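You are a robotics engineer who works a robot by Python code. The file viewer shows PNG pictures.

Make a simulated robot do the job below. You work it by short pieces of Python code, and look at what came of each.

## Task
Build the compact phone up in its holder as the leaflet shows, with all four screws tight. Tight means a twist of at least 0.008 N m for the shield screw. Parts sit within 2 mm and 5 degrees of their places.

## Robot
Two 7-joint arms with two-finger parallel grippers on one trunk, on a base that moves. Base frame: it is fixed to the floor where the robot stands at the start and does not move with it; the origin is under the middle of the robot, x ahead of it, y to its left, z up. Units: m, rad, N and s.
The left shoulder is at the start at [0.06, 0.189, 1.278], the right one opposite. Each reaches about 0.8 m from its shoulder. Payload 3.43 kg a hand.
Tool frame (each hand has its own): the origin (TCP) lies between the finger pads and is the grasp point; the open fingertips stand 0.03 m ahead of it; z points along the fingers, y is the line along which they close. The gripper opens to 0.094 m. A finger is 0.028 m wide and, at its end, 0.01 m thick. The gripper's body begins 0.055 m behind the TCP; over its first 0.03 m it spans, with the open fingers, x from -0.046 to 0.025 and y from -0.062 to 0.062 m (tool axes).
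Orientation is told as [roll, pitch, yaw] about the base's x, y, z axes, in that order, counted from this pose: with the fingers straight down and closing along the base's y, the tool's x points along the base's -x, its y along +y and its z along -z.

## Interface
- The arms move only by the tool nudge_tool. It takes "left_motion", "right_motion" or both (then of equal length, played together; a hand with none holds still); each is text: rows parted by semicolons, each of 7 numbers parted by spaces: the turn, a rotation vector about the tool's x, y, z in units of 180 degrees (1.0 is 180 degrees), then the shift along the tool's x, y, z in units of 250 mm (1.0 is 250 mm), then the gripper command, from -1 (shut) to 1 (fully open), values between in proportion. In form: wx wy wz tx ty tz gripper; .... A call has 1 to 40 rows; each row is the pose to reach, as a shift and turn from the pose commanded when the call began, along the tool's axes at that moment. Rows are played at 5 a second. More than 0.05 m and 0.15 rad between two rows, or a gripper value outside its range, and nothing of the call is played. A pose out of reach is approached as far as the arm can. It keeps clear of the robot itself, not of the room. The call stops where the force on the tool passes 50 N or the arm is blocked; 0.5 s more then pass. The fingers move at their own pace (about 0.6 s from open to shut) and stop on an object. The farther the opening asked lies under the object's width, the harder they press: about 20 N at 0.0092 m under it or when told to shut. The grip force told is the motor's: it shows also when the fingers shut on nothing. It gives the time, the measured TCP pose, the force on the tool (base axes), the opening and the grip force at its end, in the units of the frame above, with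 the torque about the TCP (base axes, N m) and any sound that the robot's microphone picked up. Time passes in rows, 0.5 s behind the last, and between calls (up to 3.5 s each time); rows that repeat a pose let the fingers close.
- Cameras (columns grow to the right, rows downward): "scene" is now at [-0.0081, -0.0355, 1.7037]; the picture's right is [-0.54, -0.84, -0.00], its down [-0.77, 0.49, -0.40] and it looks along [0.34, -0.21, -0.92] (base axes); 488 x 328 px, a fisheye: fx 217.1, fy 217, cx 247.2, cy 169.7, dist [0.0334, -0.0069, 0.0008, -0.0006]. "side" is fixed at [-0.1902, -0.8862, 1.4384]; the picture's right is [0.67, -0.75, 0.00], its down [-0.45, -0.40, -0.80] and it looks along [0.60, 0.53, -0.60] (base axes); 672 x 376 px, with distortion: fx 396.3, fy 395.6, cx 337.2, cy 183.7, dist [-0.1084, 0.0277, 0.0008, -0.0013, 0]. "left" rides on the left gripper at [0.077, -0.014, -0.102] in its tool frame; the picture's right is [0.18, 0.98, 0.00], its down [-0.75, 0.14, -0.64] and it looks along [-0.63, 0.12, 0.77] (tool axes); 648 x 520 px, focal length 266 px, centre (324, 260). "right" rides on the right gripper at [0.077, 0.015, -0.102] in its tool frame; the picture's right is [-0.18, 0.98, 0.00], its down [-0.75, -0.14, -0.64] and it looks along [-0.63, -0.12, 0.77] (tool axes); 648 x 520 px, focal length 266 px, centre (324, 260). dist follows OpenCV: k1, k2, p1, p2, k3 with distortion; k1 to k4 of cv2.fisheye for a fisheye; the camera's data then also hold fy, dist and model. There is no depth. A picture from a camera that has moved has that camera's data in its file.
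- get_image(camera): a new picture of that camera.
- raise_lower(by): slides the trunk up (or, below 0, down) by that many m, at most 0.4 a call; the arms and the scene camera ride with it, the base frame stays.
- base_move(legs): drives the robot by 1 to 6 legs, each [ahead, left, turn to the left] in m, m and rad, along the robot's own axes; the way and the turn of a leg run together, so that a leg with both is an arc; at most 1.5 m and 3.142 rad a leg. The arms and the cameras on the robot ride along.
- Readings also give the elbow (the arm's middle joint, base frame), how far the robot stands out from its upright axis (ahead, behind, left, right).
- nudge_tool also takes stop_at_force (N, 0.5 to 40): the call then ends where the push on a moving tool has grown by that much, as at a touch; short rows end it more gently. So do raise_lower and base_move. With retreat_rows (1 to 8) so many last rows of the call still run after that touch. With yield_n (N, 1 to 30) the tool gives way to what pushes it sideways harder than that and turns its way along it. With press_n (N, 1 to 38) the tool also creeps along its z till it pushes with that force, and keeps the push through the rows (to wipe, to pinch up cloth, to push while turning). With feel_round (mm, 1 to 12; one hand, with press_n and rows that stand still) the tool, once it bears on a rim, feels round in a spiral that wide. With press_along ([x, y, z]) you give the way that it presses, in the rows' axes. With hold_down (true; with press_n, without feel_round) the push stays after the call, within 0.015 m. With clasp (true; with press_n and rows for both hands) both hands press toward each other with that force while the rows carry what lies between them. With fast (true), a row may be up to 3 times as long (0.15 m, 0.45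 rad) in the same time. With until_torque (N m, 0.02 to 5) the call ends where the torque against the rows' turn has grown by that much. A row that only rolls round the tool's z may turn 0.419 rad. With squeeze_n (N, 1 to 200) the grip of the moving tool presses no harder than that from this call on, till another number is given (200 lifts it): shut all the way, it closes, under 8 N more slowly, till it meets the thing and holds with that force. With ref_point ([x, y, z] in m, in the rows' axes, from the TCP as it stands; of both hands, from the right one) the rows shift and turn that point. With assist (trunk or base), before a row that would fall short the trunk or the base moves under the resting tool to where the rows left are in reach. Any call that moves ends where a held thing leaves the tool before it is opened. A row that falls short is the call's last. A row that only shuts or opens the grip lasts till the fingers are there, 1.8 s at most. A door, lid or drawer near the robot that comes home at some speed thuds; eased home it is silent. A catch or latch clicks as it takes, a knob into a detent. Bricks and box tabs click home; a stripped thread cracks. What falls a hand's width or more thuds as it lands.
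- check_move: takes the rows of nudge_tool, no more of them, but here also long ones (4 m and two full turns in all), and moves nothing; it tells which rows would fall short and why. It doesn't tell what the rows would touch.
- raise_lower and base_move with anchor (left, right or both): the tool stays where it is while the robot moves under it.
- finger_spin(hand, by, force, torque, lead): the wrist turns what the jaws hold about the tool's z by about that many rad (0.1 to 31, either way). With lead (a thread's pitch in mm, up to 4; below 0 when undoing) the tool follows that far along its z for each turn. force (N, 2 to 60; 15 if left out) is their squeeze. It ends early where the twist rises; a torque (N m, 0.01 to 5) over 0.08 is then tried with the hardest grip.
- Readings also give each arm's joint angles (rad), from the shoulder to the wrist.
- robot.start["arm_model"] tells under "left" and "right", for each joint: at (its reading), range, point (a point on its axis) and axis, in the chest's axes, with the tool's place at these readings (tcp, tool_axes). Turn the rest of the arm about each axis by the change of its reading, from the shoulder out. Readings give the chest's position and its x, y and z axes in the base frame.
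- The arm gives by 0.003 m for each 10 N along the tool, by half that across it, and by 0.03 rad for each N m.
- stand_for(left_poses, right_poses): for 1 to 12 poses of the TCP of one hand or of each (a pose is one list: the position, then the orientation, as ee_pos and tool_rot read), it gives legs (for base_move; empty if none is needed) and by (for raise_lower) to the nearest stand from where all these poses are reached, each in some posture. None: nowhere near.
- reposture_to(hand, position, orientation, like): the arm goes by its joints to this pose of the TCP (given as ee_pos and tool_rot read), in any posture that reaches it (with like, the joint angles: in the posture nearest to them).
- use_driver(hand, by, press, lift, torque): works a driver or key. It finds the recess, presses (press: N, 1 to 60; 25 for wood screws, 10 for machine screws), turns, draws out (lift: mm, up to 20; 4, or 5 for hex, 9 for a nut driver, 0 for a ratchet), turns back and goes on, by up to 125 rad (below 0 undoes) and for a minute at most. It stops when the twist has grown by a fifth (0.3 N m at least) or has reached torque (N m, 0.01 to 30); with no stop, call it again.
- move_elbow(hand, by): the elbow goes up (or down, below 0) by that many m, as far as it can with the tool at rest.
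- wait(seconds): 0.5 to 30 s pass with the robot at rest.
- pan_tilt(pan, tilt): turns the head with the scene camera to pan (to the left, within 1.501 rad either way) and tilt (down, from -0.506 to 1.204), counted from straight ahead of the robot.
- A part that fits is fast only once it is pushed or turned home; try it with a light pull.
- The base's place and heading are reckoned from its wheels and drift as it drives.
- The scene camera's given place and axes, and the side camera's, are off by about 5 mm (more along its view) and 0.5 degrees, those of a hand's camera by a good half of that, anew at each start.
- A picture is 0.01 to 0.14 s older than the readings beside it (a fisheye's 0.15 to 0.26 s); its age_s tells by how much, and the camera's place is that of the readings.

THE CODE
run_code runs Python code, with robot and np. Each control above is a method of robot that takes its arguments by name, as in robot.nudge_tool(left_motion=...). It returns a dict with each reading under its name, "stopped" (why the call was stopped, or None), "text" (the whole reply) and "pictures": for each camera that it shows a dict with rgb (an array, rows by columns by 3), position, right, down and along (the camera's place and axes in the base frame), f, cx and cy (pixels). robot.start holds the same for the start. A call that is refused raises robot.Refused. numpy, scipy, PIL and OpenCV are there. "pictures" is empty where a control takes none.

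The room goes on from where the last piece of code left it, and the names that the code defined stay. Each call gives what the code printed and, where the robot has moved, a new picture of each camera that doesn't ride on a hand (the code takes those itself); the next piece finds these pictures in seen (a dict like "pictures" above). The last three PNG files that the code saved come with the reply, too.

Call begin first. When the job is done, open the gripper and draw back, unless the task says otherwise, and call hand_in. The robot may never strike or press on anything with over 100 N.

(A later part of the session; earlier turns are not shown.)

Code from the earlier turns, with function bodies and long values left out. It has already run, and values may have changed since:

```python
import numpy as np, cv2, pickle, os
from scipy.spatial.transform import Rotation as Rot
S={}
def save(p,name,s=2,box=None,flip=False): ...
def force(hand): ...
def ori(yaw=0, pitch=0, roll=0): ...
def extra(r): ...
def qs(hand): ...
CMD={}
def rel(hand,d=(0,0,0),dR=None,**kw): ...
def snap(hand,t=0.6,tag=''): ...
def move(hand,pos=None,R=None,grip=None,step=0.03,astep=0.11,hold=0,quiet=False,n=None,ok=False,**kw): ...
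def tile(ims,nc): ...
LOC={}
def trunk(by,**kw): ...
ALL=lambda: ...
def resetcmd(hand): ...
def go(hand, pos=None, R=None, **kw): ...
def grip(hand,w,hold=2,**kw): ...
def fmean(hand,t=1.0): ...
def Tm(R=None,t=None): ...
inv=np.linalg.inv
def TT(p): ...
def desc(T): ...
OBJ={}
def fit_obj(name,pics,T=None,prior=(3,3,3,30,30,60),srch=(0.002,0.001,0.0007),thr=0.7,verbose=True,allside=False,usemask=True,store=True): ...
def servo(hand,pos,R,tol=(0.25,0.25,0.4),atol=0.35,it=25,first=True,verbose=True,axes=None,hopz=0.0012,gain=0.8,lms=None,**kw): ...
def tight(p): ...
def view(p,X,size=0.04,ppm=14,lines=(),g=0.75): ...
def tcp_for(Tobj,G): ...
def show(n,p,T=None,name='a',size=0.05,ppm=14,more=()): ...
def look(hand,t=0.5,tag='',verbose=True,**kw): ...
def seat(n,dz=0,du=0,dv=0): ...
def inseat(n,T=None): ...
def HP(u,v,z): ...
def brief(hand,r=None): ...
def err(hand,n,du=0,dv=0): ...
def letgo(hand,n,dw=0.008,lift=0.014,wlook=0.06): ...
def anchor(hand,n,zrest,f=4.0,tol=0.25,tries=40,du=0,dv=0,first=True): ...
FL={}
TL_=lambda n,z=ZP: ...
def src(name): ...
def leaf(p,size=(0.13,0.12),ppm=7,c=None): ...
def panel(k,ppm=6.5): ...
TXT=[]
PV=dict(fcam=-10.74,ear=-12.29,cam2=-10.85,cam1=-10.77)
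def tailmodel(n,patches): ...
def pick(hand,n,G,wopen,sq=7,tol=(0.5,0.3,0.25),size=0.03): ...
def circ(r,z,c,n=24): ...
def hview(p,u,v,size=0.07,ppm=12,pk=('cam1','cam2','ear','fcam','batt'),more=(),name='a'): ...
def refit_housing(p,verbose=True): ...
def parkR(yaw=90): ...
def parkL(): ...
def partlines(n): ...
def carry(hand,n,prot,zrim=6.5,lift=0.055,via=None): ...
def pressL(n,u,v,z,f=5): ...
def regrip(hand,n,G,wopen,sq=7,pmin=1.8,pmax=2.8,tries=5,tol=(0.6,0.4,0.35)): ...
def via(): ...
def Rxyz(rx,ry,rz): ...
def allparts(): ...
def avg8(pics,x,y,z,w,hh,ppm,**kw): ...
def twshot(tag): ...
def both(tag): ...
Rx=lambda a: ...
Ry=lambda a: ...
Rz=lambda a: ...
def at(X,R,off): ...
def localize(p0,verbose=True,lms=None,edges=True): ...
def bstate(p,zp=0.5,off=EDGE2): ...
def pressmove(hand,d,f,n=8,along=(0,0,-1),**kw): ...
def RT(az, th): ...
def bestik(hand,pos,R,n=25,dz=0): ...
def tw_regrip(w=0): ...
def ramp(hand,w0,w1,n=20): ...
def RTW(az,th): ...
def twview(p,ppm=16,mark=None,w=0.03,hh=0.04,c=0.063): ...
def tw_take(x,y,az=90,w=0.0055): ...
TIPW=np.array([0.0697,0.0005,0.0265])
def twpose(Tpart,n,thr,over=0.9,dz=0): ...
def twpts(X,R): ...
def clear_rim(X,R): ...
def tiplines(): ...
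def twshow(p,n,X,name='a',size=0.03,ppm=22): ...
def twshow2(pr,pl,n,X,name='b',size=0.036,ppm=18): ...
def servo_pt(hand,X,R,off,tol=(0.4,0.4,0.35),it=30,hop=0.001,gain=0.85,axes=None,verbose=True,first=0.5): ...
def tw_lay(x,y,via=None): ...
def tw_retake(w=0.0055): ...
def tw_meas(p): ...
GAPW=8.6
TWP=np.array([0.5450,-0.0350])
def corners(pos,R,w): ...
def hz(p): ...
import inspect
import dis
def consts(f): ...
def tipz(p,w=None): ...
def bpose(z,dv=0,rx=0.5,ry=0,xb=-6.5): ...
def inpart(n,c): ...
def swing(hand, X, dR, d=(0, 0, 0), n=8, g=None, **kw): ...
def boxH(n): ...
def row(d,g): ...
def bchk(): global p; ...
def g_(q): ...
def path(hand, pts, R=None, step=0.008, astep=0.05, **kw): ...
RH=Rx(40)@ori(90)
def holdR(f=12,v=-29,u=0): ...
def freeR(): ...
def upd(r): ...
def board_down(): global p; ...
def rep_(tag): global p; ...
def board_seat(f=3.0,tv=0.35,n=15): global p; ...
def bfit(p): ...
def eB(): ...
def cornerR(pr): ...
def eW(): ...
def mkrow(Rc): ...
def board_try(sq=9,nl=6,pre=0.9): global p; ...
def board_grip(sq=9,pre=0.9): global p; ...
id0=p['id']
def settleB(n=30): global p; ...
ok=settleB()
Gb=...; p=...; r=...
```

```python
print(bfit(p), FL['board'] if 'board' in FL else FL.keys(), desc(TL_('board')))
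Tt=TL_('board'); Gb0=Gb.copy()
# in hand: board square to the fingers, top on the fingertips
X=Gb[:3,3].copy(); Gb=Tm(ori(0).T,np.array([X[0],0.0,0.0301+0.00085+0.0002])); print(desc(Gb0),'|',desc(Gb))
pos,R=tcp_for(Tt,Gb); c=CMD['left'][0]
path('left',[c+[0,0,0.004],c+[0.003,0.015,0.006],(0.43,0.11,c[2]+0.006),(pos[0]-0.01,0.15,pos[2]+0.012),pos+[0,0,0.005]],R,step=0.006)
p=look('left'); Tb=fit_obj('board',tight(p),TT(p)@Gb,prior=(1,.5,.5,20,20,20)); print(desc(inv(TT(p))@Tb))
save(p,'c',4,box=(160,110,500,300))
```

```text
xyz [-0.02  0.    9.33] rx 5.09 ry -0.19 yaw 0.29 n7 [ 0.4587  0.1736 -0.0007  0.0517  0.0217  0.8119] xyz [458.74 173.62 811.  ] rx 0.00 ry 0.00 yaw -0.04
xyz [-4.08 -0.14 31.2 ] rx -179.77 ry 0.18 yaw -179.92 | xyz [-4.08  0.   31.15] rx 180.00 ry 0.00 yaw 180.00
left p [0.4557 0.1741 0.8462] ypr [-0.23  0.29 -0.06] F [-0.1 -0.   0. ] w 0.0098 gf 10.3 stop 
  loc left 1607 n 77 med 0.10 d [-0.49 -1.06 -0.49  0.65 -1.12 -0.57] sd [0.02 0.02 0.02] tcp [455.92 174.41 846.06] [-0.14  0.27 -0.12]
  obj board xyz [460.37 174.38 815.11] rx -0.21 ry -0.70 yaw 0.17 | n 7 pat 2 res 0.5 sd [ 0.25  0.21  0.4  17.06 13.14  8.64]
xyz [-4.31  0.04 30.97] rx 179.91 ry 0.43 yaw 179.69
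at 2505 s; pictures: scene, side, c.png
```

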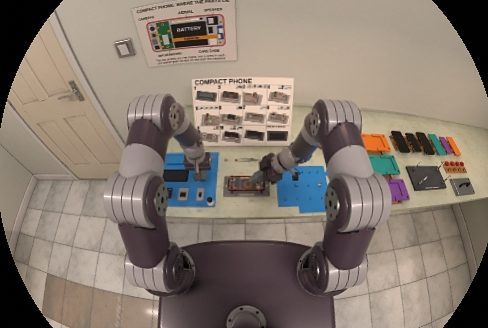

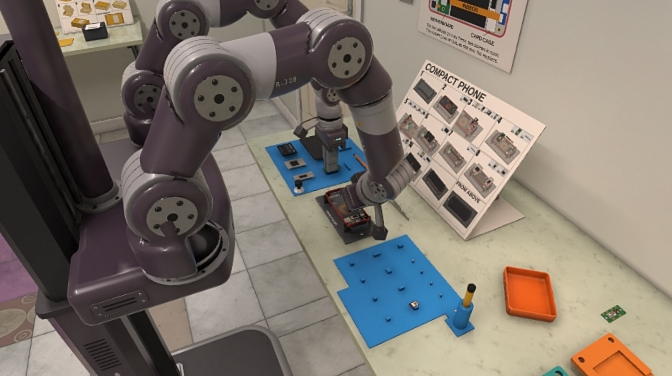

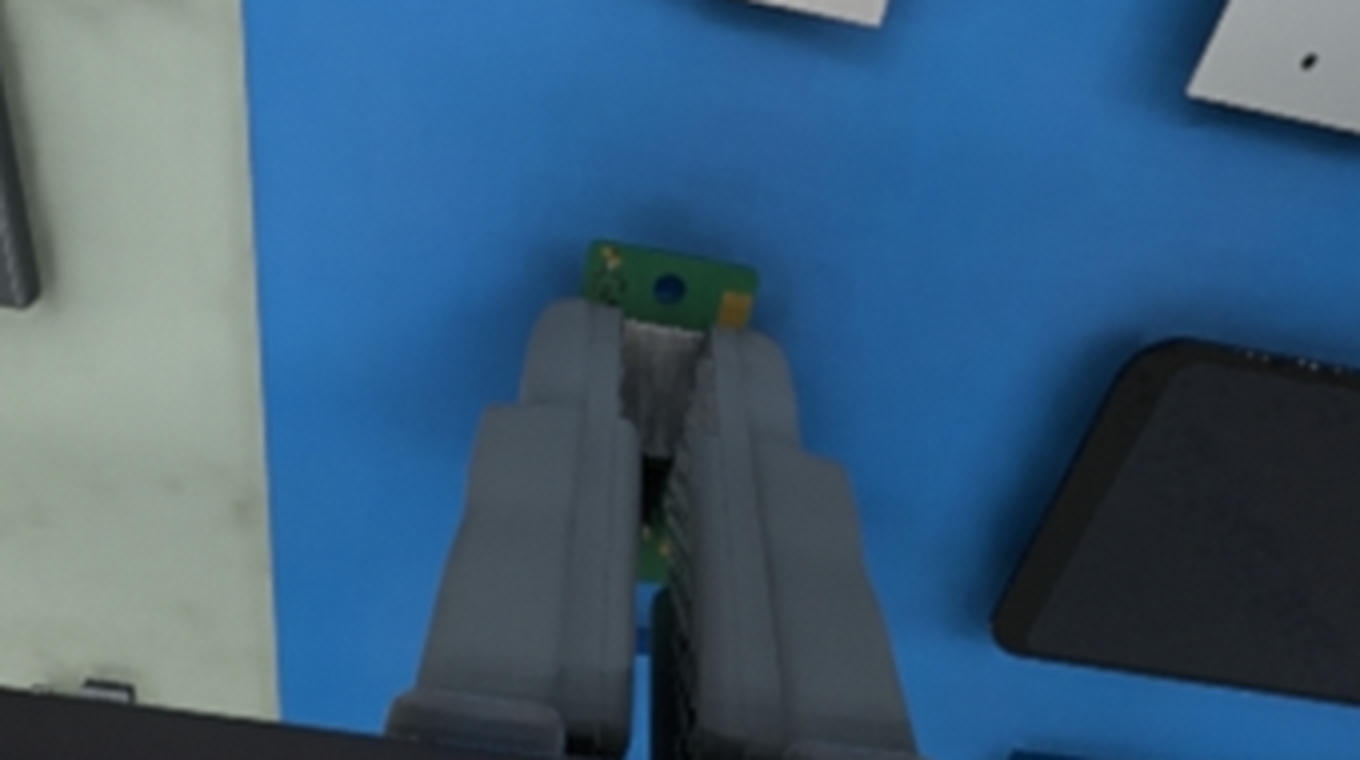

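```python
r=move('left',pos+[0,0,-0.001],R,n=10,stop_at_force=1.2,ok=True)
p=look('left',verbose=False); print(desc(TT(p)@Gb), fmean('left',0.5))
grip('left',0.016,hold=3); rel('left',(0,0,0.015),n=6,quiet=True); grip('left',0.06)
p=look('left',verbose=False); fit_obj('board',tight(p),Tt,prior=(2,2,.05,2,2,40)); show('board',p,size=0.07,ppm=8,name='b')
go('left',(0.43,0.12,0.89),ori(0),grip=1,quiet=True)
V=[]
for (x,y,z,yw) in [(0.42,0.06,0.885,0),(0.42,0.06,0.885,-50),(0.42,0.06,0.885,40),(0.42,0.07,0.885,-90)]:
    go('left',(x,y,z),ori(yw),quiet=True); p=look('left',verbose=False); refit_housing(p,False); V.append(tight(p))
for n in ('cam1','fcam'): fit_obj(n,V,seat(n),prior=(1,1,.5,30,30,60)); print(inseat(n))
A=[view(p,HP(0,50,2),0.064,10,[(OBJ[n]['T'],partlines(n),(0,255,0)) for n in ('cam1','fcam')] if i==0 else []) for i,p in enumerate(V)]
save(tile(A,2),'c',1)
```

```text
left p [0.4523 0.1728 0.8422] ypr [-0.11 -0.23 -0.17] F [-0.7 -0.4 -0.2] w 0.0098 gf 10.9 stop 
xyz [456.79 172.61 811.38] rx -0.11 ry 0.30 yaw -0.14 [ 0.0447 -0.0024  0.02  ]
left p [0.4521 0.1724 0.8421] ypr [-0.11 -0.23 -0.17] F [-0.5  0.8  1.9] w 0.016 gf 0.0 stop 
left p [0.4529 0.1742 0.8567] ypr [-0.11 -0.11 -0.11] F [ 0.8 -0.4 -0.2] w 0.0595 gf 0.1 stop 
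  obj board xyz [457.   172.49 811.01] rx 0.00 ry 0.00 yaw -0.16 | n 36 pat 3 res 0.8 sd [0.04 0.03 0.05 1.96 1.83 1.88]
  obj cam1 xyz [436.11  54.88 826.07] rx -0.73 ry 1.17 yaw 0.56 | n 58 pat 4 res 0.9 sd [ 0.08  0.05  0.11 11.13 17.18  7.54]
xyz [-0.17  0.12  0.27] rx -0.73 ry 1.17 yaw 0.63
  obj fcam xyz [398.85  54.72 825.84] rx -1.35 ry 0.20 yaw 0.25 | n 51 pat 0 res 0.9 sd [ 0.08  0.04  0.15 16.67 25.13  6.14]
xyz [ 0.03 -0.04  0.04] rx -1.35 ry 0.20 yaw 0.32
at 2527 s; pictures: scene, side, b.png, c.png
```

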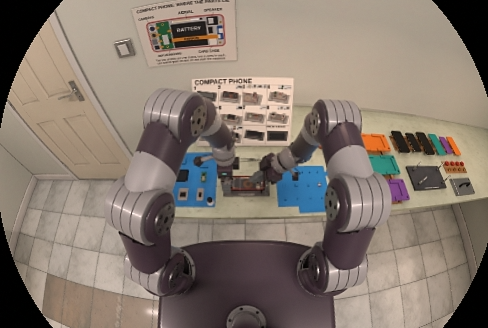

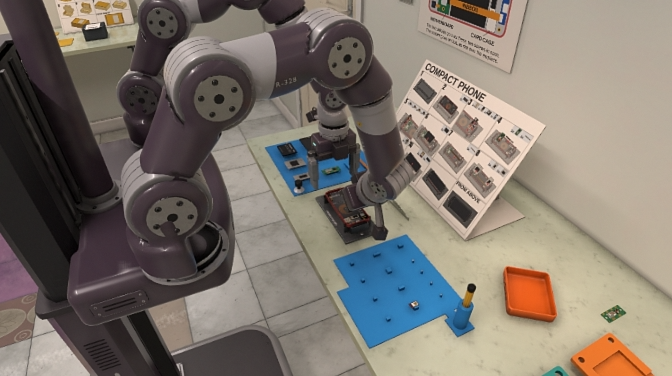

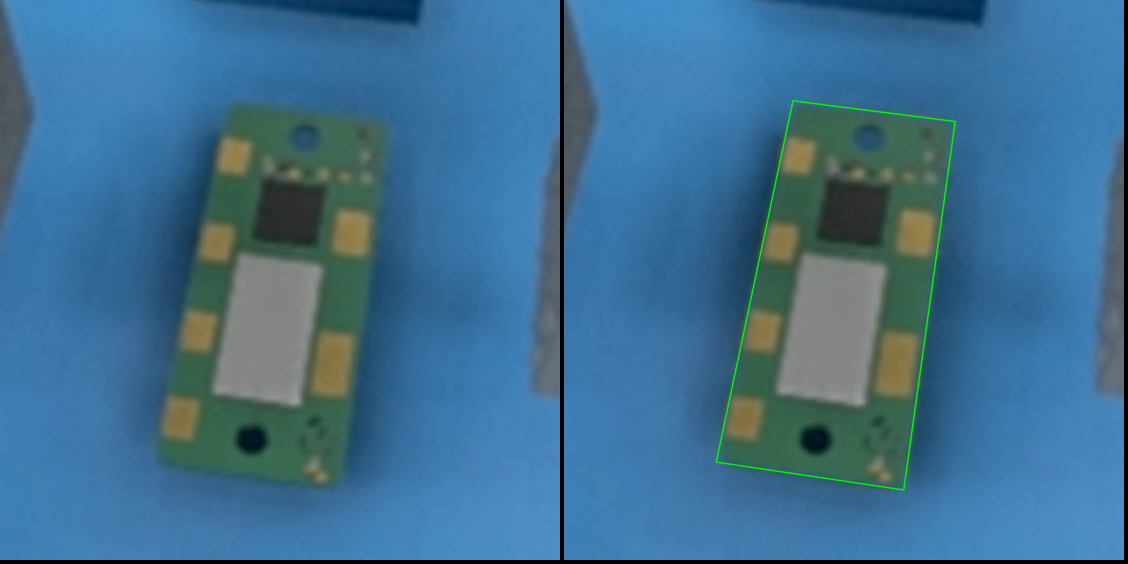

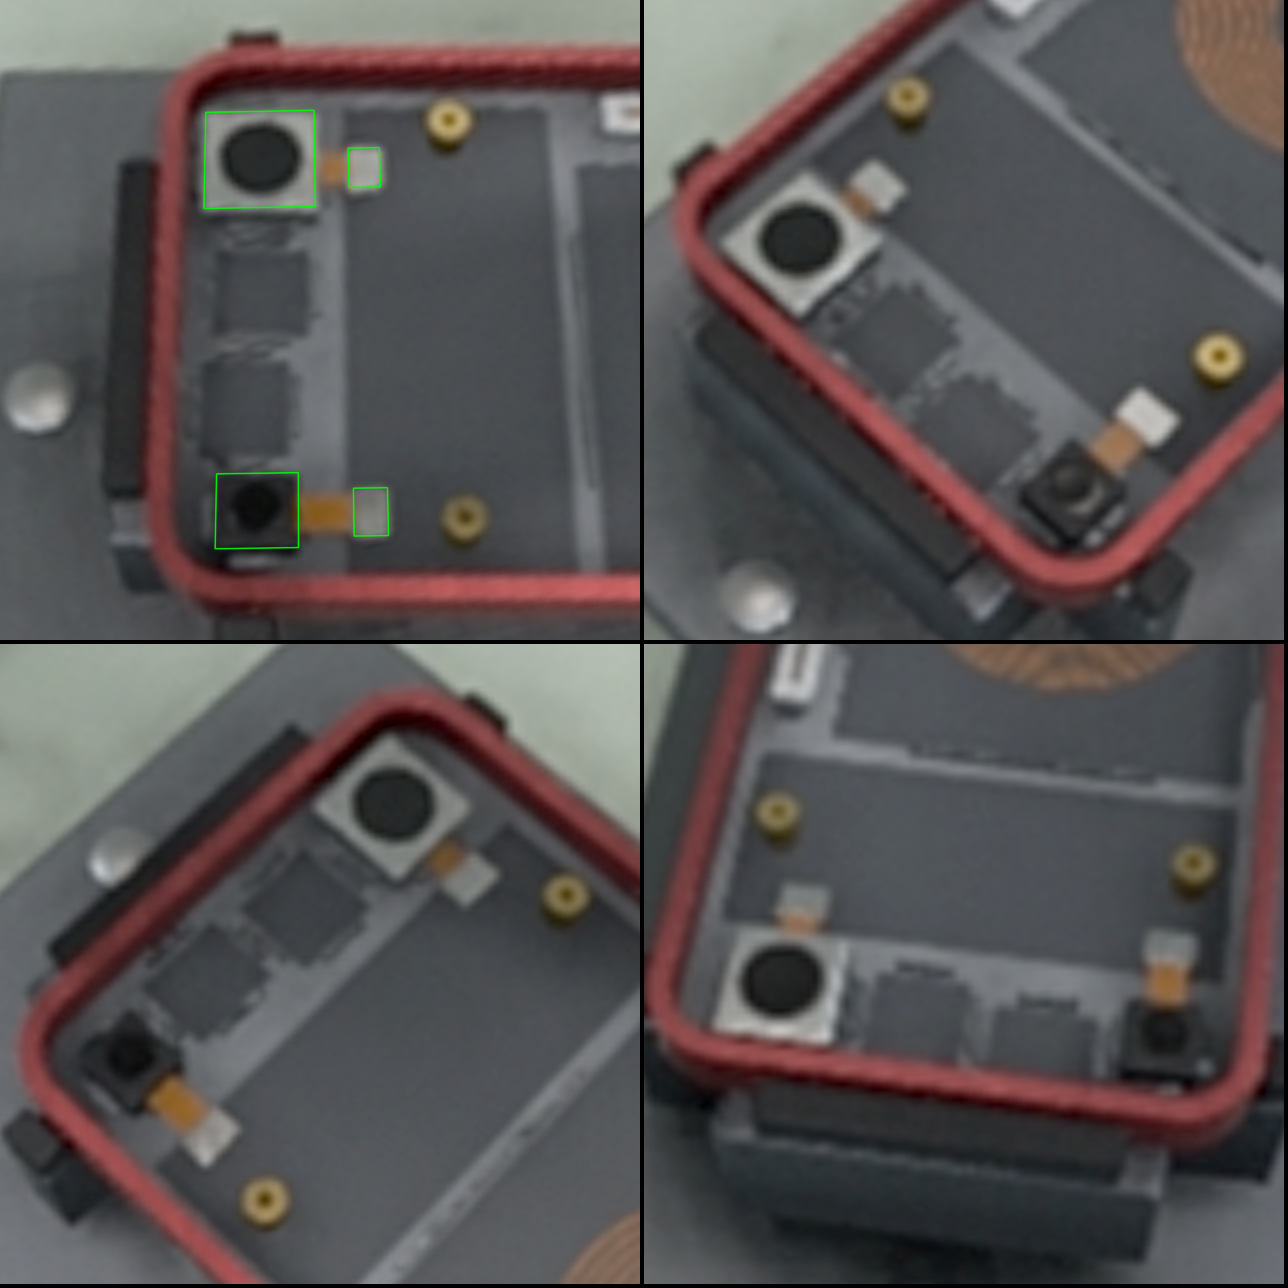

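```python
def pseudo(f):
    out=[]
    for i in dis.get_instructions(f):
        if i.opname in('RESUME','PUSH_NULL','PRECALL','CACHE','COPY_FREE_VARS','MAKE_CELL'): continue
        if i.starts_line and out: out.append('\n ')
        t={'CALL':'()','BINARY_SUBSCR':'[]','POP_TOP':';','RETURN_VALUE':'ret','BUILD_LIST':'L%s'%i.arg,'BUILD_TUPLE':'T%s'%i.arg,'LIST_EXTEND':'','UNARY_NEGATIVE':'neg'}.get(i.opname)
        if t is None: t=('=' if i.opname.startswith('STORE') else '.' if 'ATTR' in i.opname or 'METHOD' in i.opname else '')+str(i.argrepr).replace('NULL + ','').replace('NULL|self + ','') if i.argrepr else i.opname.lower()
        out.append(t)
    return f.__name__+str(inspect.signature(f))+'\n  '+' '.join(out)
for f in (RTW,tw_take,tw_retake,tw_lay,twpose,tw_meas,servo_pt,twshow,tiplines): print(pseudo(f))
print(TIPW,GAPW,TWP,PV)
```

```text
RTW(az, th)
  Rz + NULL az () Ry + NULL th () @ ori + NULL 180 () @ ret
tw_take(x, y, az=90, w=0.0055)
  RTW + NULL az 0 () =R 
  go + NULL 'left' x, y 0.87 L3 R w2g + NULL 0.016 () True ('grip', 'quiet') call_kw ; 
  servo + NULL 'left' x, y 0.845 L3 R (0.6, 0.8, 1) False ('tol', 'verbose') call_kw ; 
  go + NULL 'left' x, y 0.8316 L3 R 0.0012 2 True ('step', 'stop_at_force', 'quiet') call_kw ; 
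  servo + NULL 'left' x, y 0.8312 L3 R (0.4, 0.7, 0.35) False ('tol', 'first') call_kw =p 
  grip + NULL 'left' w 3 200 ('hold', 'squeeze_n') call_kw ; look + NULL 'left' False ('verbose',) call_kw =p0 print + NULL '  tcp' np .round + NULL|self p0 'tcpv' [] 0 [] 1000.0 * 2 () () ; 
  rel + NULL 'left' L0 (0, 0, 0.008)  0.002 True ('step', 'quiet') call_kw ; look + NULL 'left' False ('verbose',) call_kw =p1 
  p0, p1 T2 ret
tw_retake(w=0.0055)
  CMD 'left' [] unpack_sequence =c, R servo + NULL 'left' c 0 [] c 1 [] 0.8311 L3 RTW + NULL 90 0 () (0.5, 0.6, 0.35) False False ('tol', 'first', 'verbose') call_kw =p 
  grip + NULL 'left' w 3 200 ('hold', 'squeeze_n') call_kw ; look + NULL 'left' False ('verbose',) call_kw =p0, p0 'tcpv' [] 0 [] 2 [] 0.80435 - TIPW 2 store_subscr 
  rel + NULL 'left' L0 (0, 0, 0.012)  0.002 True ('step', 'quiet') call_kw ; rel + NULL 'left' L0 (0, 0, 0.02)  0.01 True ('step', 'quiet') call_kw ; look + NULL 'left' False ('verbose',) call_kw =p1 
  print + NULL '  tip z' TIPW 2 [] () ; p0, p1 T2 ret
tw_lay(x, y, via=None)
  CMD 'left' [] unpack_sequence =c, R go + NULL 'left' c L0 (0, 0, 0.03)  + R 0.006 True ('step', 'quiet') call_kw ; 
  RTW + NULL 90 0 () =R0_ np .array + NULL|self x, y 0.0697 - 0.8309 L3 () =pos 
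  CMD 'left' [] unpack_sequence =c, R Rot .from_rotvec + NULL|self Rot .from_matrix + NULL|self R0_, R .T @ () .as_rotvec + NULL|self () 0.7 * () .as_matrix + NULL|self () R @ =Rm 
  go + NULL 'left' c 0 [] x + 2 / c 1 [] pos 1 [] + 2 / 0.915 L3 Rm 0.012 0.05 True ('step', 'astep', 'quiet') call_kw ; 
  go + NULL 'left' pos L0 (0, 0, 0.065)  + R0_ 0.012 0.05 True ('step', 'astep', 'quiet') call_kw ; go + NULL 'left' pos L0 (0, 0, 0.012)  + R0_ 0.01 True ('step', 'quiet') call_kw ; 
  servo + NULL 'left' pos L0 (0, 0, 0.008)  + R0_ (1, 1, 1) ('tol',) call_kw =p twview + NULL p 0.069 0.028 16 ('c', 'hh', 'ppm') call_kw =A 
  go + NULL 'left' pos L0 (0, 0, -0.0005)  + R0_ 0.0007 1.5 True True ('step', 'stop_at_force', 'quiet', 'ok') call_kw ; 
  look + NULL 'left' False ('verbose',) call_kw =p print + NULL '  tcp' np .round + NULL|self p 'tcpv' [] 0 [] 1000.0 * 2 () () ; 
  grip + NULL 'left' 0.016 3 ('hold',) call_kw ; look + NULL 'left' False ('verbose',) call_kw =p twview + NULL p 0.069 0.028 16 ('c', 'hh', 'ppm') call_kw =B 
  None ; 
  save + NULL tile + NULL A, B L2 2 () 'a' 1 () ; p ret
twpose(Tpart, n, thr, over=0.9, dz=0)
  Tpart None 3 build_slice None 3 build_slice T2 [] RTW + NULL 90 thr () @ =R, Tpart 0 PV n [] 1000.0 / 1.5 dz + 1000.0 / 1 L4 @ None 3 binary_slice R None None build_slice 0 T2 [] over * 1000.0 / + =X 
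  X, R T2 ret
tw_meas(p)
  p 'tcpv' [] unpack_sequence =t, R 20 =ppm rect + NULL p, t R 0.06 0 TIPW 2 [] 0.001 - L3 @ + R None None build_slice 1 T2 [] R None None build_slice 0 T2 [] neg 0.02 0.03 ppm () .astype + NULL|self float () .mean + NULL|self 2 () =A 
  A ret
servo_pt(hand, X, R, off, tol=(0.4, 0.4, 0.35), it=30, hop=0.001, gain=0.85, axes=None, verbose=True, first=0.5)
  np .array + NULL|self tol () 0.001 * np .ones + NULL|self 3 () * =tol 
  range + NULL it 1 + () get_iter extended_arg to L13 =k 
  look + NULL hand, k 0 bool(==) to L2 first to L3 0 False ('verbose',) call_kw =p np .asarray + NULL|self X () TT + NULL p () np .r_ off 1 T2 [] @ None 3 binary_slice - =e, axes to L4 e to L5 axes .T e @ =ee 
  np .abs + NULL|self ee () tol < .all + NULL|self () =ok 
  ok to_bool to L6 k, it bool(==) to L7 ; to L14 
  CMD hand [] unpack_sequence =c =Rc GRIP hand [] =g c e np .abs + NULL|self e () .max + NULL|self () 0.0015 bool(<) to L8 gain to L9 1 * + =cn 
  Rc c g T3 <code object <lambda> at 0x7f1f2f7b0e70, file "code181", line 8> make_function .closure =row 
  nudge + NULL hand, hop to_bool to L10 row cn 0 0 hop L3 + () L1 to L11 L0 row cn () L1 + () =r 
  r 'stopped' [] to_bool to L12 extended_arg to L1 Halt + NULL 'servo stopped' () raise_varargs 
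  end_for ; 
  verbose to_bool to L17 print + NULL '  servo_pt it' k ok to_bool to L15 'ok' to L16 'NOT OK' 'err' np .round + NULL|self e neg 1000.0 * 2 () 'F' np .round + NULL|self force + NULL hand () 1 () () ; 
  p ret
twshow(p, n, X, name='a', size=0.03, ppm=22)
  OBJ n [] 'T' [] =Tn TT + NULL p () =Tt 
  inv + NULL Tn () Tt @ np .r_ TIPW 1 T2 [] @ None 3 binary_slice 1000.0 * 0 PV n [] 1.5 L3 - =tip print + NULL '  tips rel. plug (part axes)' np .round + NULL|self tip 2 () () ; 
  save + NULL tile + NULL view + NULL p, X size, ppm () view + NULL p, X size, ppm Tn partlines + NULL n () (0, 255, 0) T3 Tt tiplines + NULL () (255, 0, 0) T3 L2 () L2 2 () name 1 () ; None
tiplines()
  L0 =L_ 
  (-1, 1) get_iter to L2 =sg 
  TIPW 0 sg GAPW * 2000.0 / 0 L3 + =a, L_ .append + NULL|self a, a -0.012 sg neg 0.00045 * 0 L3 + T2 () ; L_ .append + NULL|self a L0 (0, -0.0006, 0)  + a L0 (0, 0.0006, 0)  + T2 () ; to L1 
  end_for ; 
  L_ ret
[0.0697 0.0011 0.0263] 8.6 [ 0.545 -0.035] {'fcam': -10.74, 'ear': -12.29, 'cam2': -10.85, 'cam1': -10.77}
at 2527 s; pictures: none, as the robot has not moved
```

```python
import linecache
pr=look('right',verbose=False); rel('right',(0,0,0.03),n=5,quiet=True)
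go('right',(0.40,-0.16,0.92),RH,quiet=True)
go('left',[0.48,0.05,0.92],RTW(90,0),quiet=True)
go('left',[0.545,-0.035,0.89],RTW(90,0),quiet=True); p=look('left'); save(p,'b',1.5,flip=True)
```

```text
loc left 1615 n 118 med 0.13 d [-1.9   0.56 -0.04 -0.71 -0.95  0.23] sd [0.04 0.05 0.05] tcp [546.99 -33.86 888.09] [-89.93   0.02  -0.15]
at 2533 s; pictures: scene, side, b.png
```

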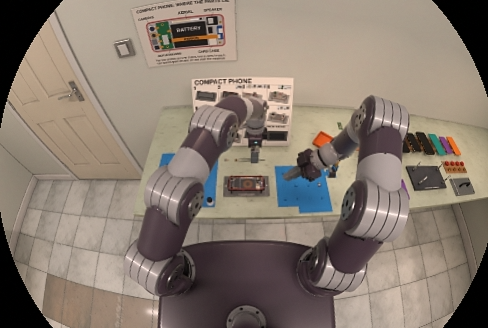

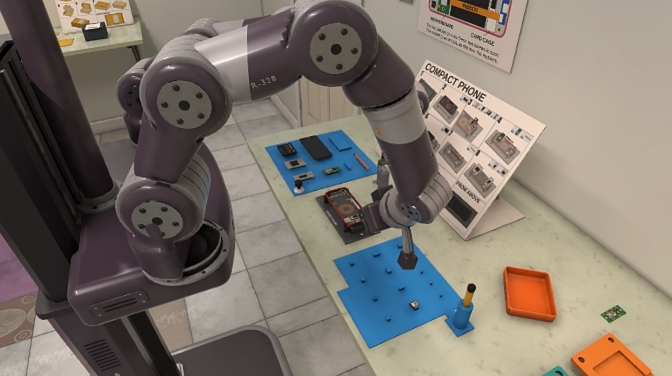

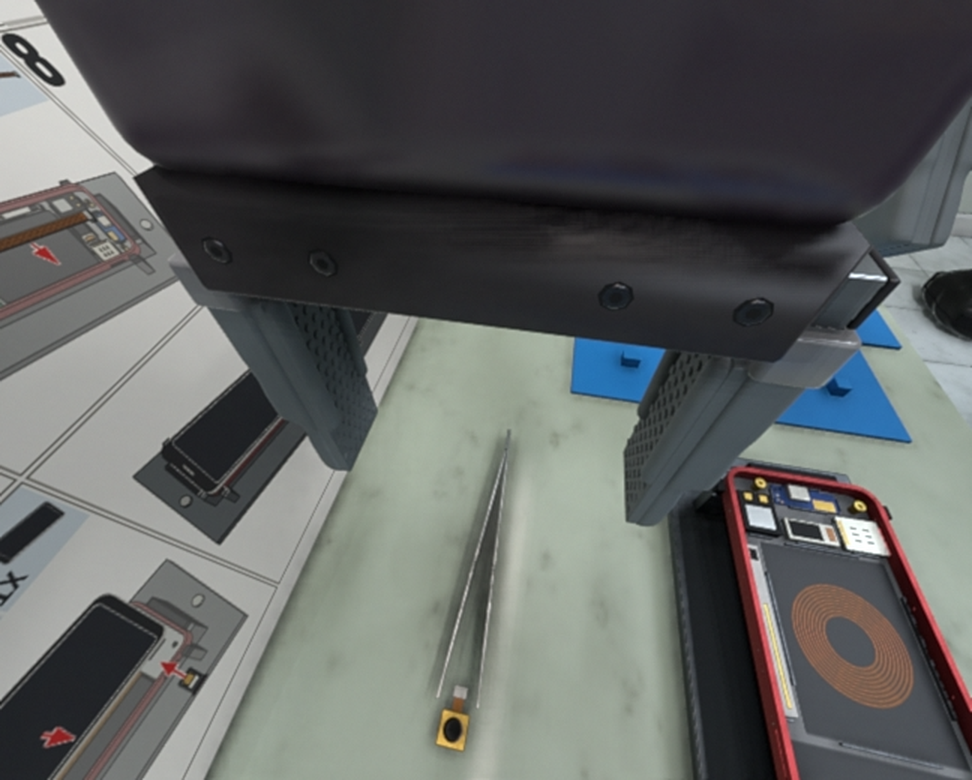

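```python
p0,p1=tw_take(0.545,-0.035); TIPW[2]=p0['tcpv'][0][2]-0.80435; print(TIPW,S['left_gripper_width'],S['left_gripper_force'])
rel('left',[0,0,0.07],step=0.012,quiet=True)
R2=RTW(90,45)
T1=OBJ['cam1']['T']=seat('cam1',0.15,-0.15,0.1); X1p=(T1@[0,PV['cam1']/1e3,0.0015,1])[:3]
go('left',[0.48,0.04,0.935],RTW(90,22),step=0.012,astep=0.05,quiet=True)
go('left',at(X1p+[0,0.03,0.03],R2,TIPW),R2,step=0.012,astep=0.05,quiet=True)
p=look('left')
go('right',(0.42,-0.06,0.89),RH,quiet=True); look('right',verbose=False)
holdR(15)
save(tile([twview(p1),twview(p)],2),'b',1)
pr=snap('right',0); save(pr,'c',1.5,flip=True)
```

```text
servo left it 1 ok err mm [ 0.21 -0.15  0.06] deg [-0.08 -0.11 -0.16] sd [0.04 0.03 0.08] id 1619 F [ 0.2 -0.5  0.3]
  >> heard: click
left p [ 0.5454 -0.0352  0.8311] ypr [-90.01   0.23  -0.06] F [-0.4  0.1 -1.1] w 0.0056 gf 1.0 stop 
  tcp [545.36 -34.86 830.94]
[0.0697 0.0011 0.0266] 0.0056 0.9
  loc left 1622 n 84 med 0.09 d [-1.41 -0.9  -0.21 -0.32  1.07 -0.62] sd [0.08 0.07 0.05] tcp [435.01  44.99 925.25] [-90.53  45.17   0.69]
right p [ 0.4195 -0.0395  0.8582] ypr [90.07 39.88 -0.17] F [0.  0.7 0.1] w 0.0005 gf 15.8 stop stopped in row 7 (right hand): the force on the tool changed
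  touch corner [  1.59 -29.64  -0.03] True
  hold [-1.9  0.6 14.4] ['right_still pressing with: 15']
at 2561 s; pictures: scene, side, b.png, c.png
```

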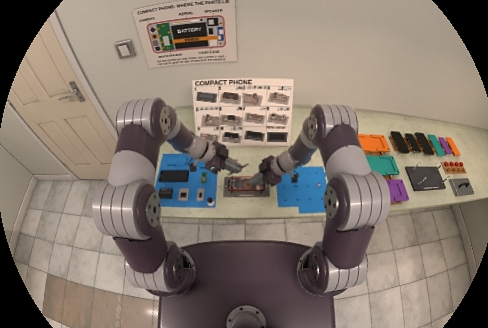

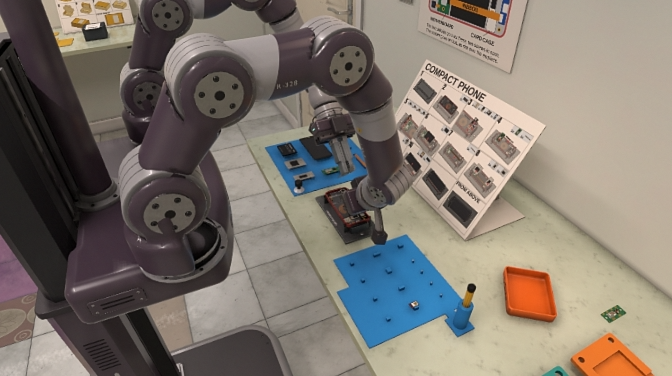

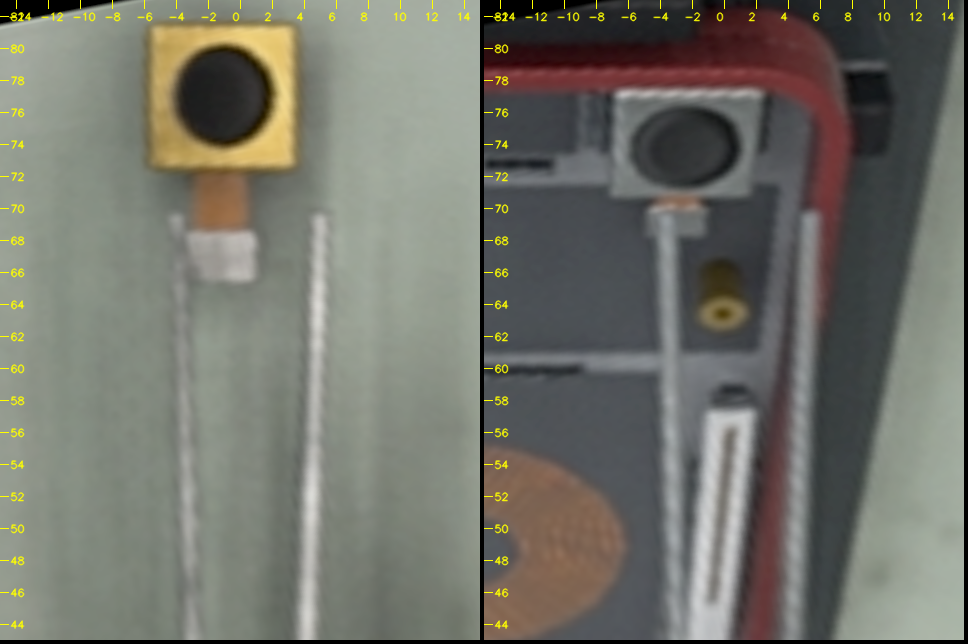

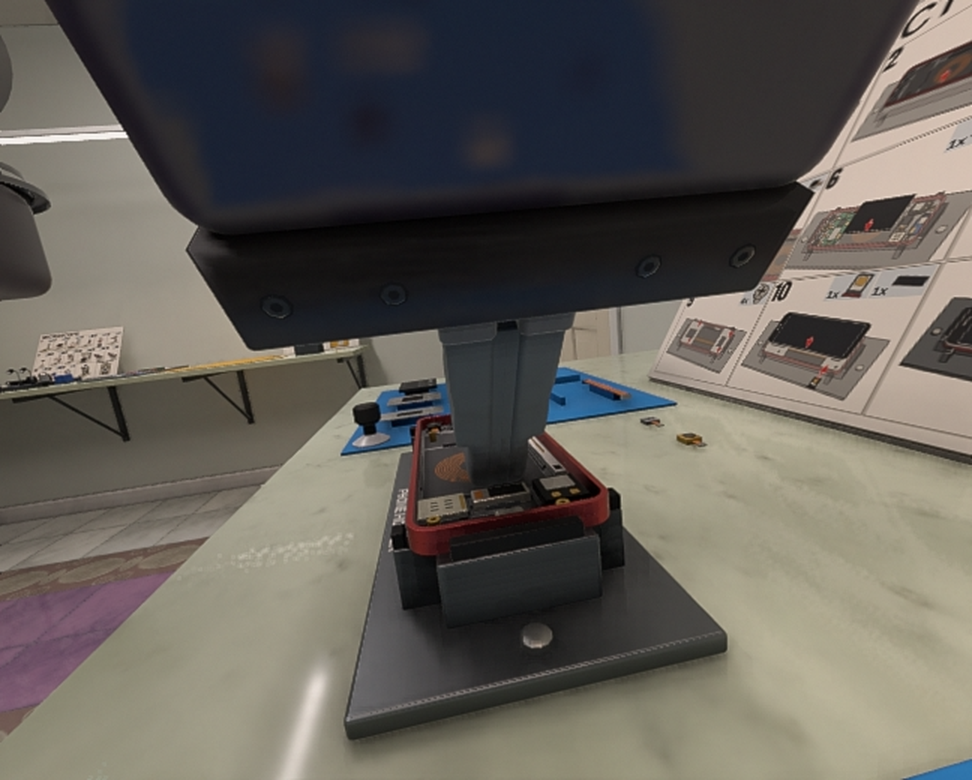

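```python
TIPW[1]=0.0007; GAPW=9.0
def tw_to(n,Tn):
    global p
    Xp_=(Tn@[0,PV[n]/1e3,0.0015,1])[:3]; X=Xp_+R2[:,0]*0.0007+[0,0.0002,0]
    go('left',at(X+[0,0.003,0.007],R2,TIPW),R2,step=0.006,quiet=True)
    p=servo('left',at(X+[0,0.002,0.006],R2,TIPW),R2,tol=(0.9,0.9,1),atol=0.6,first=False); refit_housing(p)
    return Xp_
X1p=tw_to('cam1',T1)
OBJ['cam1']['T']=seat('cam1',0.15,-0.15,0.1); twshow(p,'cam1',X1p,name='c'); print(force('right'))
```

```text
servo left it 2 ok err mm [ 0.32 -0.42  0.27] deg [-0.11  0.2  -0.26] sd [0.07 0.07 0.04] id 1629 F [-0.3  0.4  0.3]
  housing xyz [419.19  -1.35 825.8 ] rx 0.00 ry 0.00 yaw -0.07 n 9
  tips rel. plug (part axes) [0.07 2.29 5.72]
[-1.9908  1.3141 13.9   ]
at 2565 s; pictures: scene, side, c.png
```

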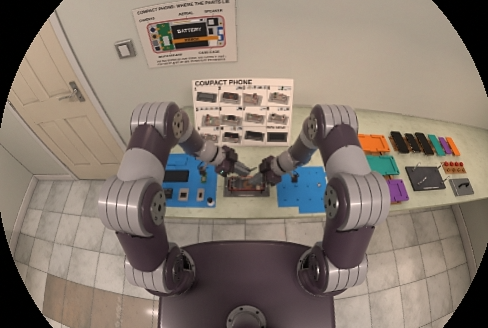

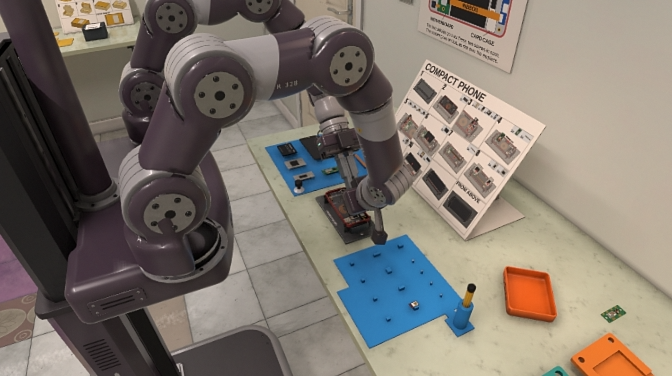

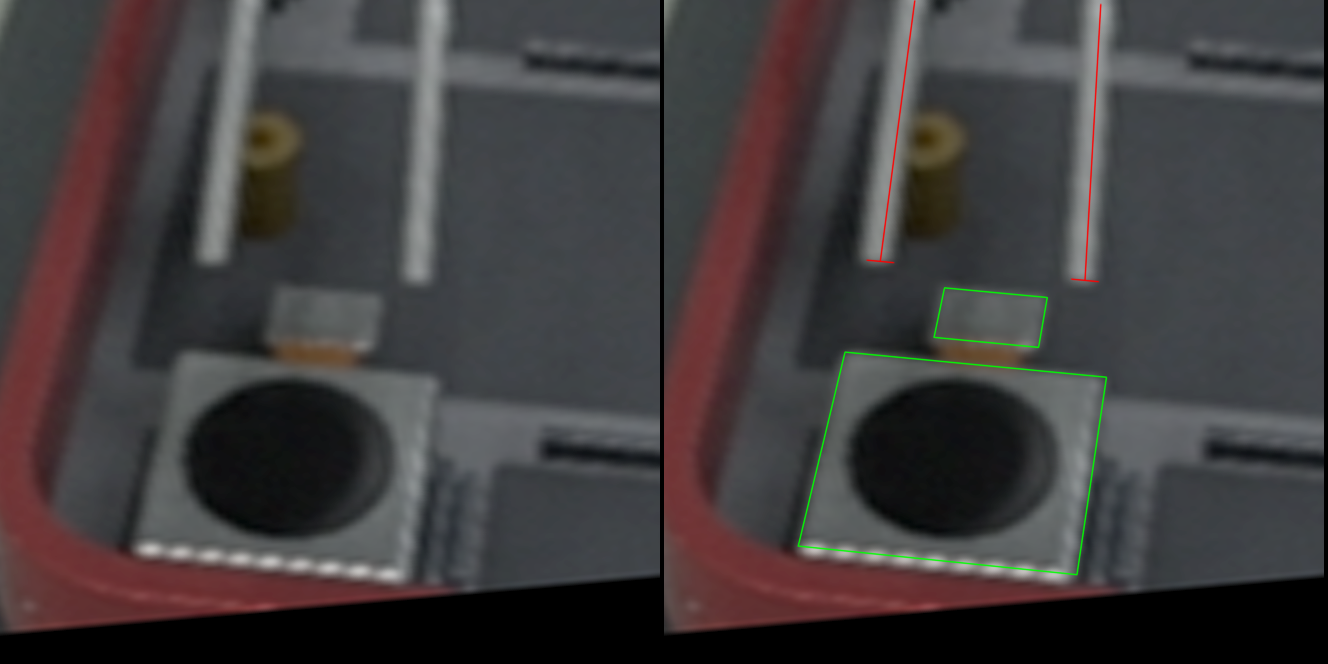

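```python
X1p=(OBJ['cam1']['T']@[0.00012,PV['cam1']/1e3,0.0015,1])[:3]; X=X1p+[0,0.0006,-0.0004]
p=servo_pt('left',X+[0,0,0.002],R2,TIPW,tol=(0.5,0.6,0.6),hop=0.0006)
p=servo_pt('left',X,R2,TIPW,tol=(0.4,0.45,0.35),hop=0.0008)
twshow(p,'cam1',X1p,name='b')
grip('left',0,hold=6,squeeze_n=10); F=fmean('left',0.6); p=look('left',0,verbose=False); print(F); twshow(p,'cam1',X1p,name='c')
```

```text
servo_pt it 4 ok err [ 0.21 -0.58  0.56] F [ 0.1  0.  -0.1]
  servo_pt it 3 ok err [-0.28 -0.38  0.04] F [-0.5  0.1 -1.1]
  tips rel. plug (part axes) [-0.16  0.22 -0.36]
  >> heard: click
left p [0.4339 0.0127 0.8941] ypr [-90.41  45.15   0.11] F [ 0.8 -1.3  1.3] w 0.0035 gf 10.8 stop 
[ 0.8501 -0.9494  1.87  ]
  tips rel. plug (part axes) [-0.25  0.68 -0.83]
at 2573 s; pictures: scene, side, b.png, c.png
```

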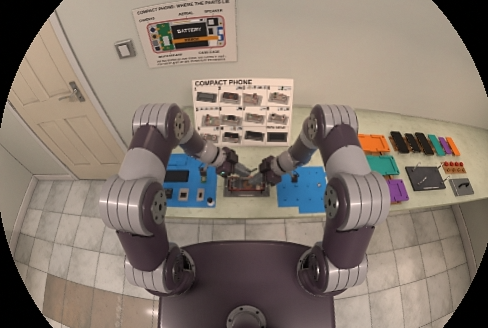

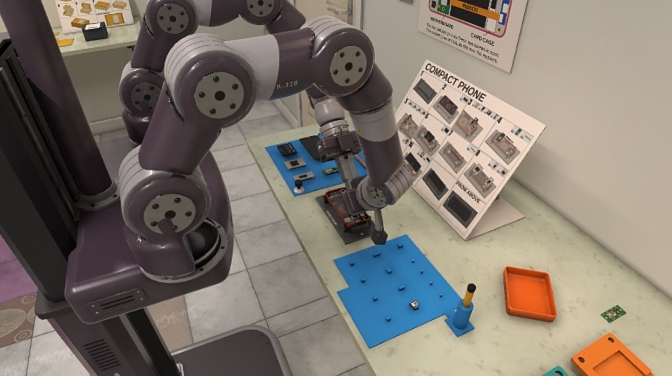

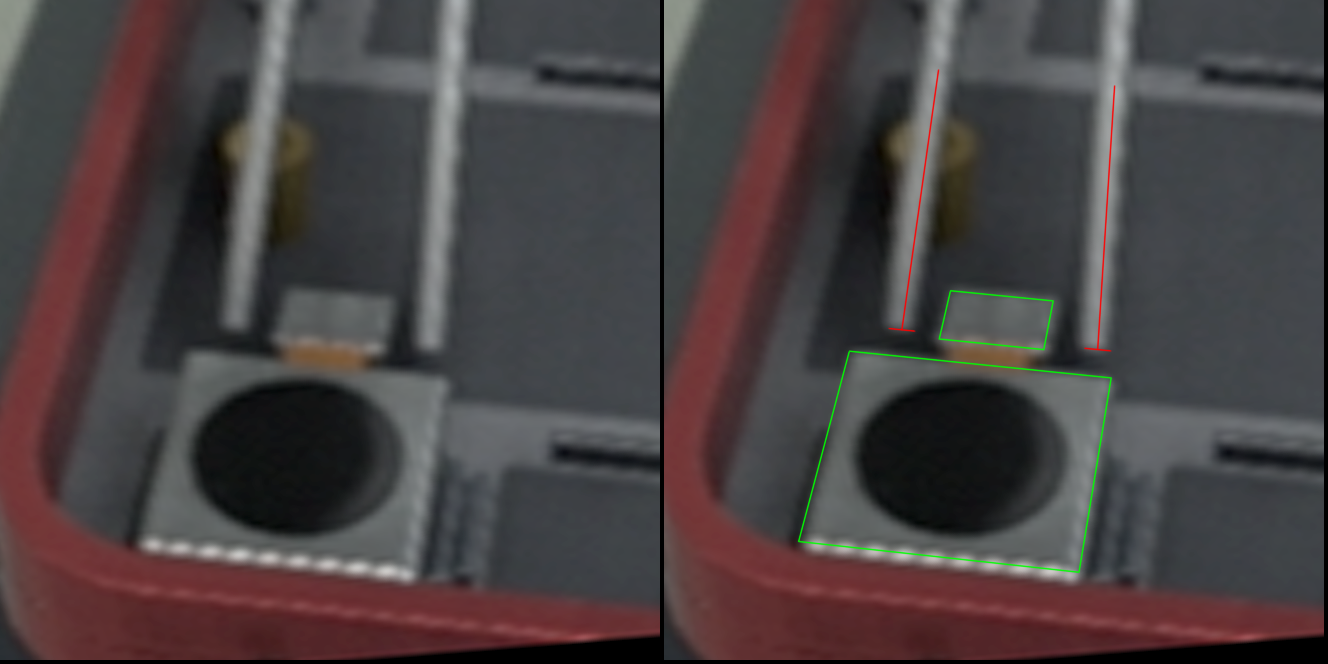

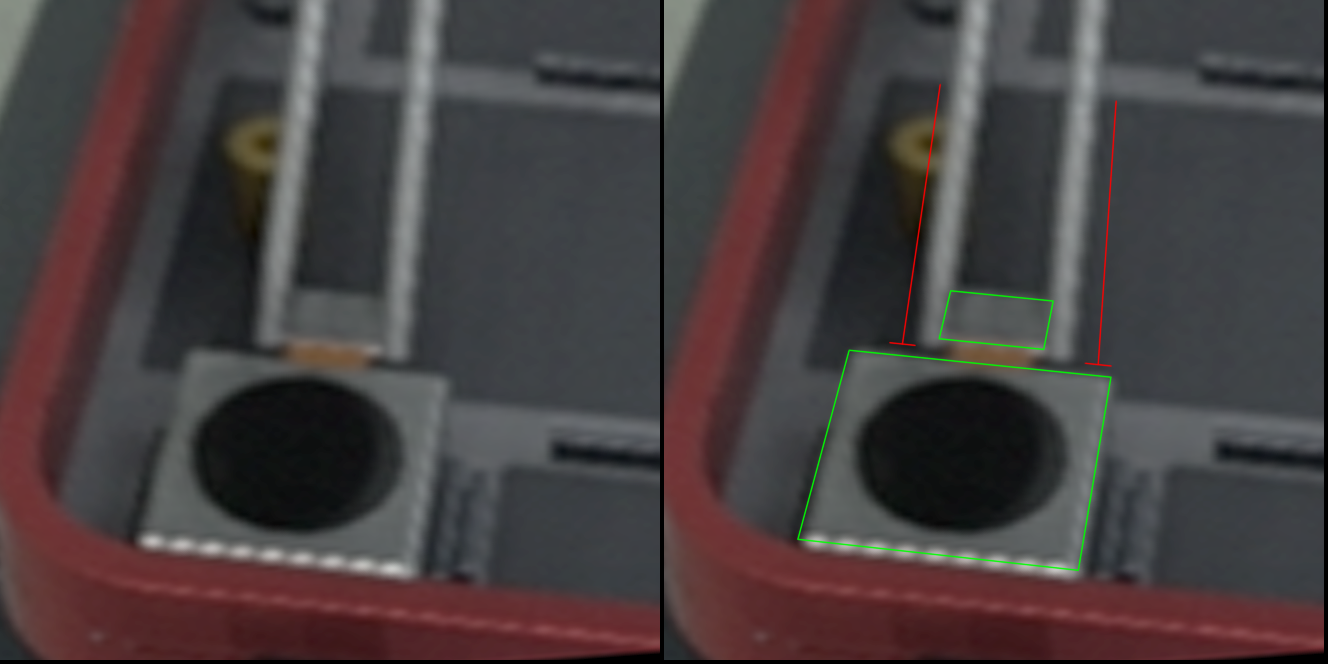

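```python
def tipH(p): return (inv(OBJ['housing']['T'])@TT(p)@np.r_[TIPW,1])[:3]*1e3
def pull(nsteps,dz=0.7,fmax=6):
    global p
    ims=[]; Fm=0; F=fmean('left',0.5)
    for k in range(nsteps):
        r=rel('left',np.r_[np.clip(F[0]*0.2,-.5,.5),np.clip(F[1]*0.1,-.4,.4),dz]*1e-3,n=2,quiet=True,ok=True); F=fmean('left',0.5); p=look('left',0,verbose=False)
        print(k,'tip',np.round(tipH(p),2),'F',np.round(F,2),'w',S['left_gripper_width'],S['left_gripper_force'],'R',np.round(force('right'),1),extra(r))
        ims.append(view(p,Xc,0.026,16)); Fm=min(Fm,F[2])
        if r['stopped'] or F[2]<-fmax or (Fm<-1 and F[2]>Fm*0.4) or S['left_gripper_width']<0.003: break
    save(tile(ims[-6:],3),'c',1)
Xc=X1p+[0,0.005,0.001]
pull(6)
```

```text
0 tip [17.86 46.04  0.77] F [-0.42 -0.53  0.58] w 0.0035 10.8 R [-3.2  0.3 16.8] ['right_still pressing with: 15']
  >> heard: pop
1 tip [18.43 46.14  2.4 ] F [-0.42  0.1   0.1 ] w 0.0035 10.4 R [-1.8  0.7 13.9] ['right_still pressing with: 15', 'heard: pop']
2 tip [17.7  46.48  3.17] F [-0.13 -0.09 -0.43] w 0.0035 9.8 R [-1.8  0.7 14.6] ['right_still pressing with: 15']
3 tip [18.42 46.44  3.44] F [-0.1   0.35  0.21] w 0.0035 10.3 R [-2.   0.2 14.6] ['right_still pressing with: 15']
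4 tip [17.84 46.47  4.77] F [0.27 0.65 0.01] w 0.0035 10.4 R [-1.8  0.5 14.1] ['right_still pressing with: 15']
5 tip [18.39 46.59  5.17] F [-0.49 -0.03 -0.41] w 0.0035 10.4 R [-2.9  0.8 14.2] ['right_still pressing with: 15']
at 2581 s; pictures: scene, side, c.png
```

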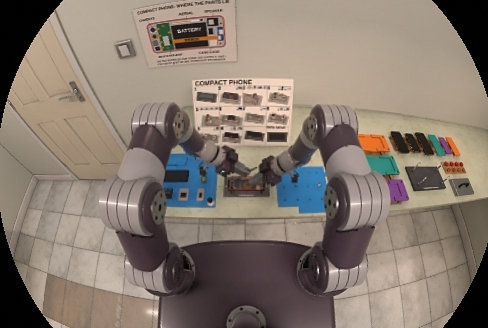

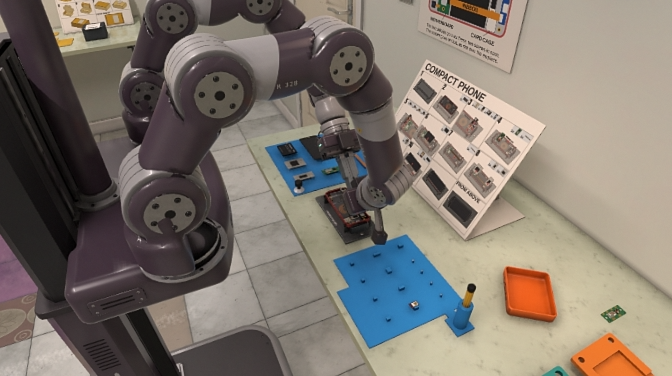

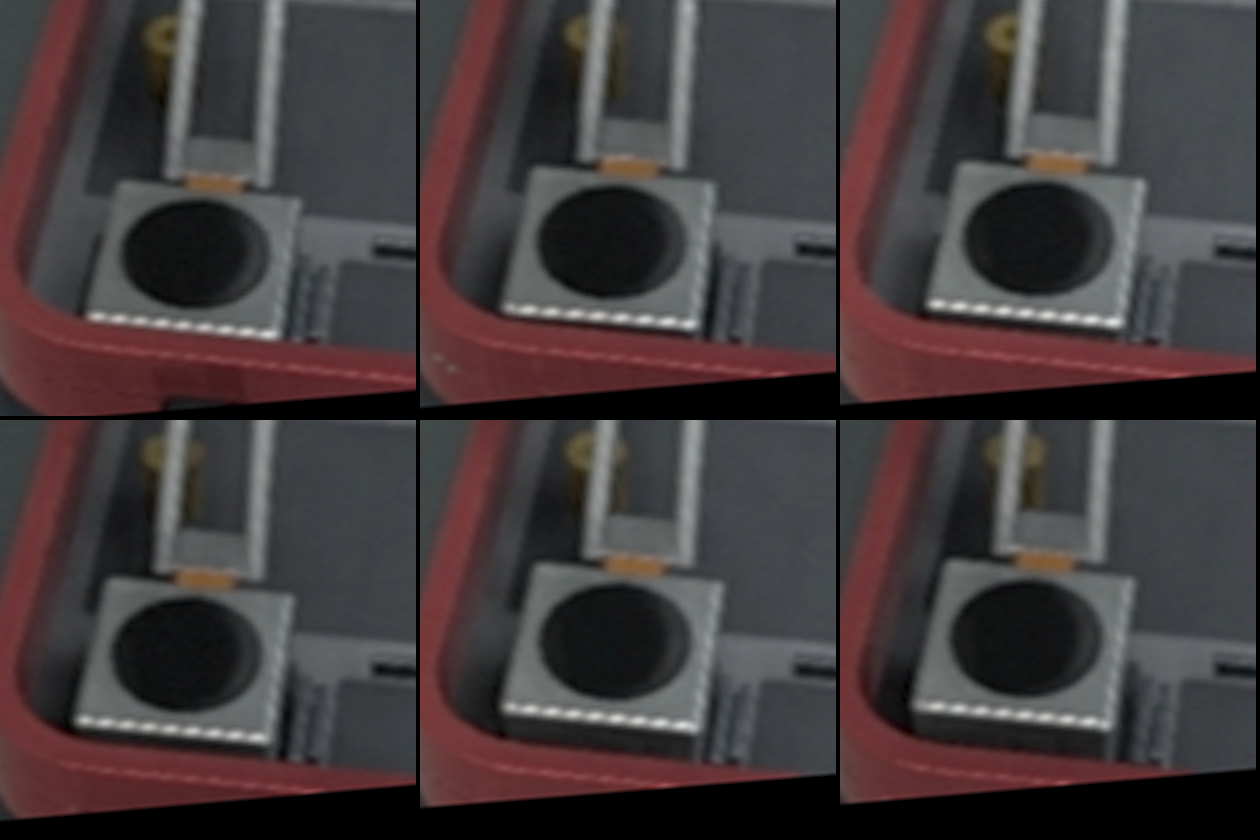

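```python
lib=r'''
def freeR():
    look('right',verbose=False); F=force('right')
    rel('right',(0,0,0.003+max(F[2],0)*0.0002),n=6,quiet=True); rel('right',np.array([0,-0.62,0.785])*0.06,n=8,quiet=True)
'''
open('lib21.py','a').write(lib); exec(lib)
freeR()
rel('left',(0,0,0.006),n=4,quiet=True); p=look('left',verbose=False); save(twview(p,c=0.072,hh=0.03),'b',1)
go('right',(0.40,-0.17,0.93),RH,quiet=True)
p=tw_lay(0.505,0.075); save(p,'c',1.5,flip=True)
```

```text
!! cmd off by [ 0.0001 -0.0002  0.0066]
  !! cmd off by [-0.0023  0.0005  0.0058]
  servo left it 1 ok err mm [0.72 0.77 0.87] deg [ 0.32 -0.08 -0.16] sd [0.05 0.04 0.07] id 1649 F [-0.9  0.7  0. ]
left p [0.5045 0.007  0.8303] ypr [-90.13   0.23   0.06] F [-0.2 -0.4 -0.3] w 0.0035 gf 10.6 stop stopped in row 14 (left hand): the force on the tool changed
  tcp [504.6    5.36 831.07]
left p [0.5044 0.0073 0.8303] ypr [-90.13   0.11  -0.06] F [0.1 0.6 0. ] w 0.0165 gf 0.1 stop
at 2604 s; pictures: scene, side, b.png, a.png, c.png
```

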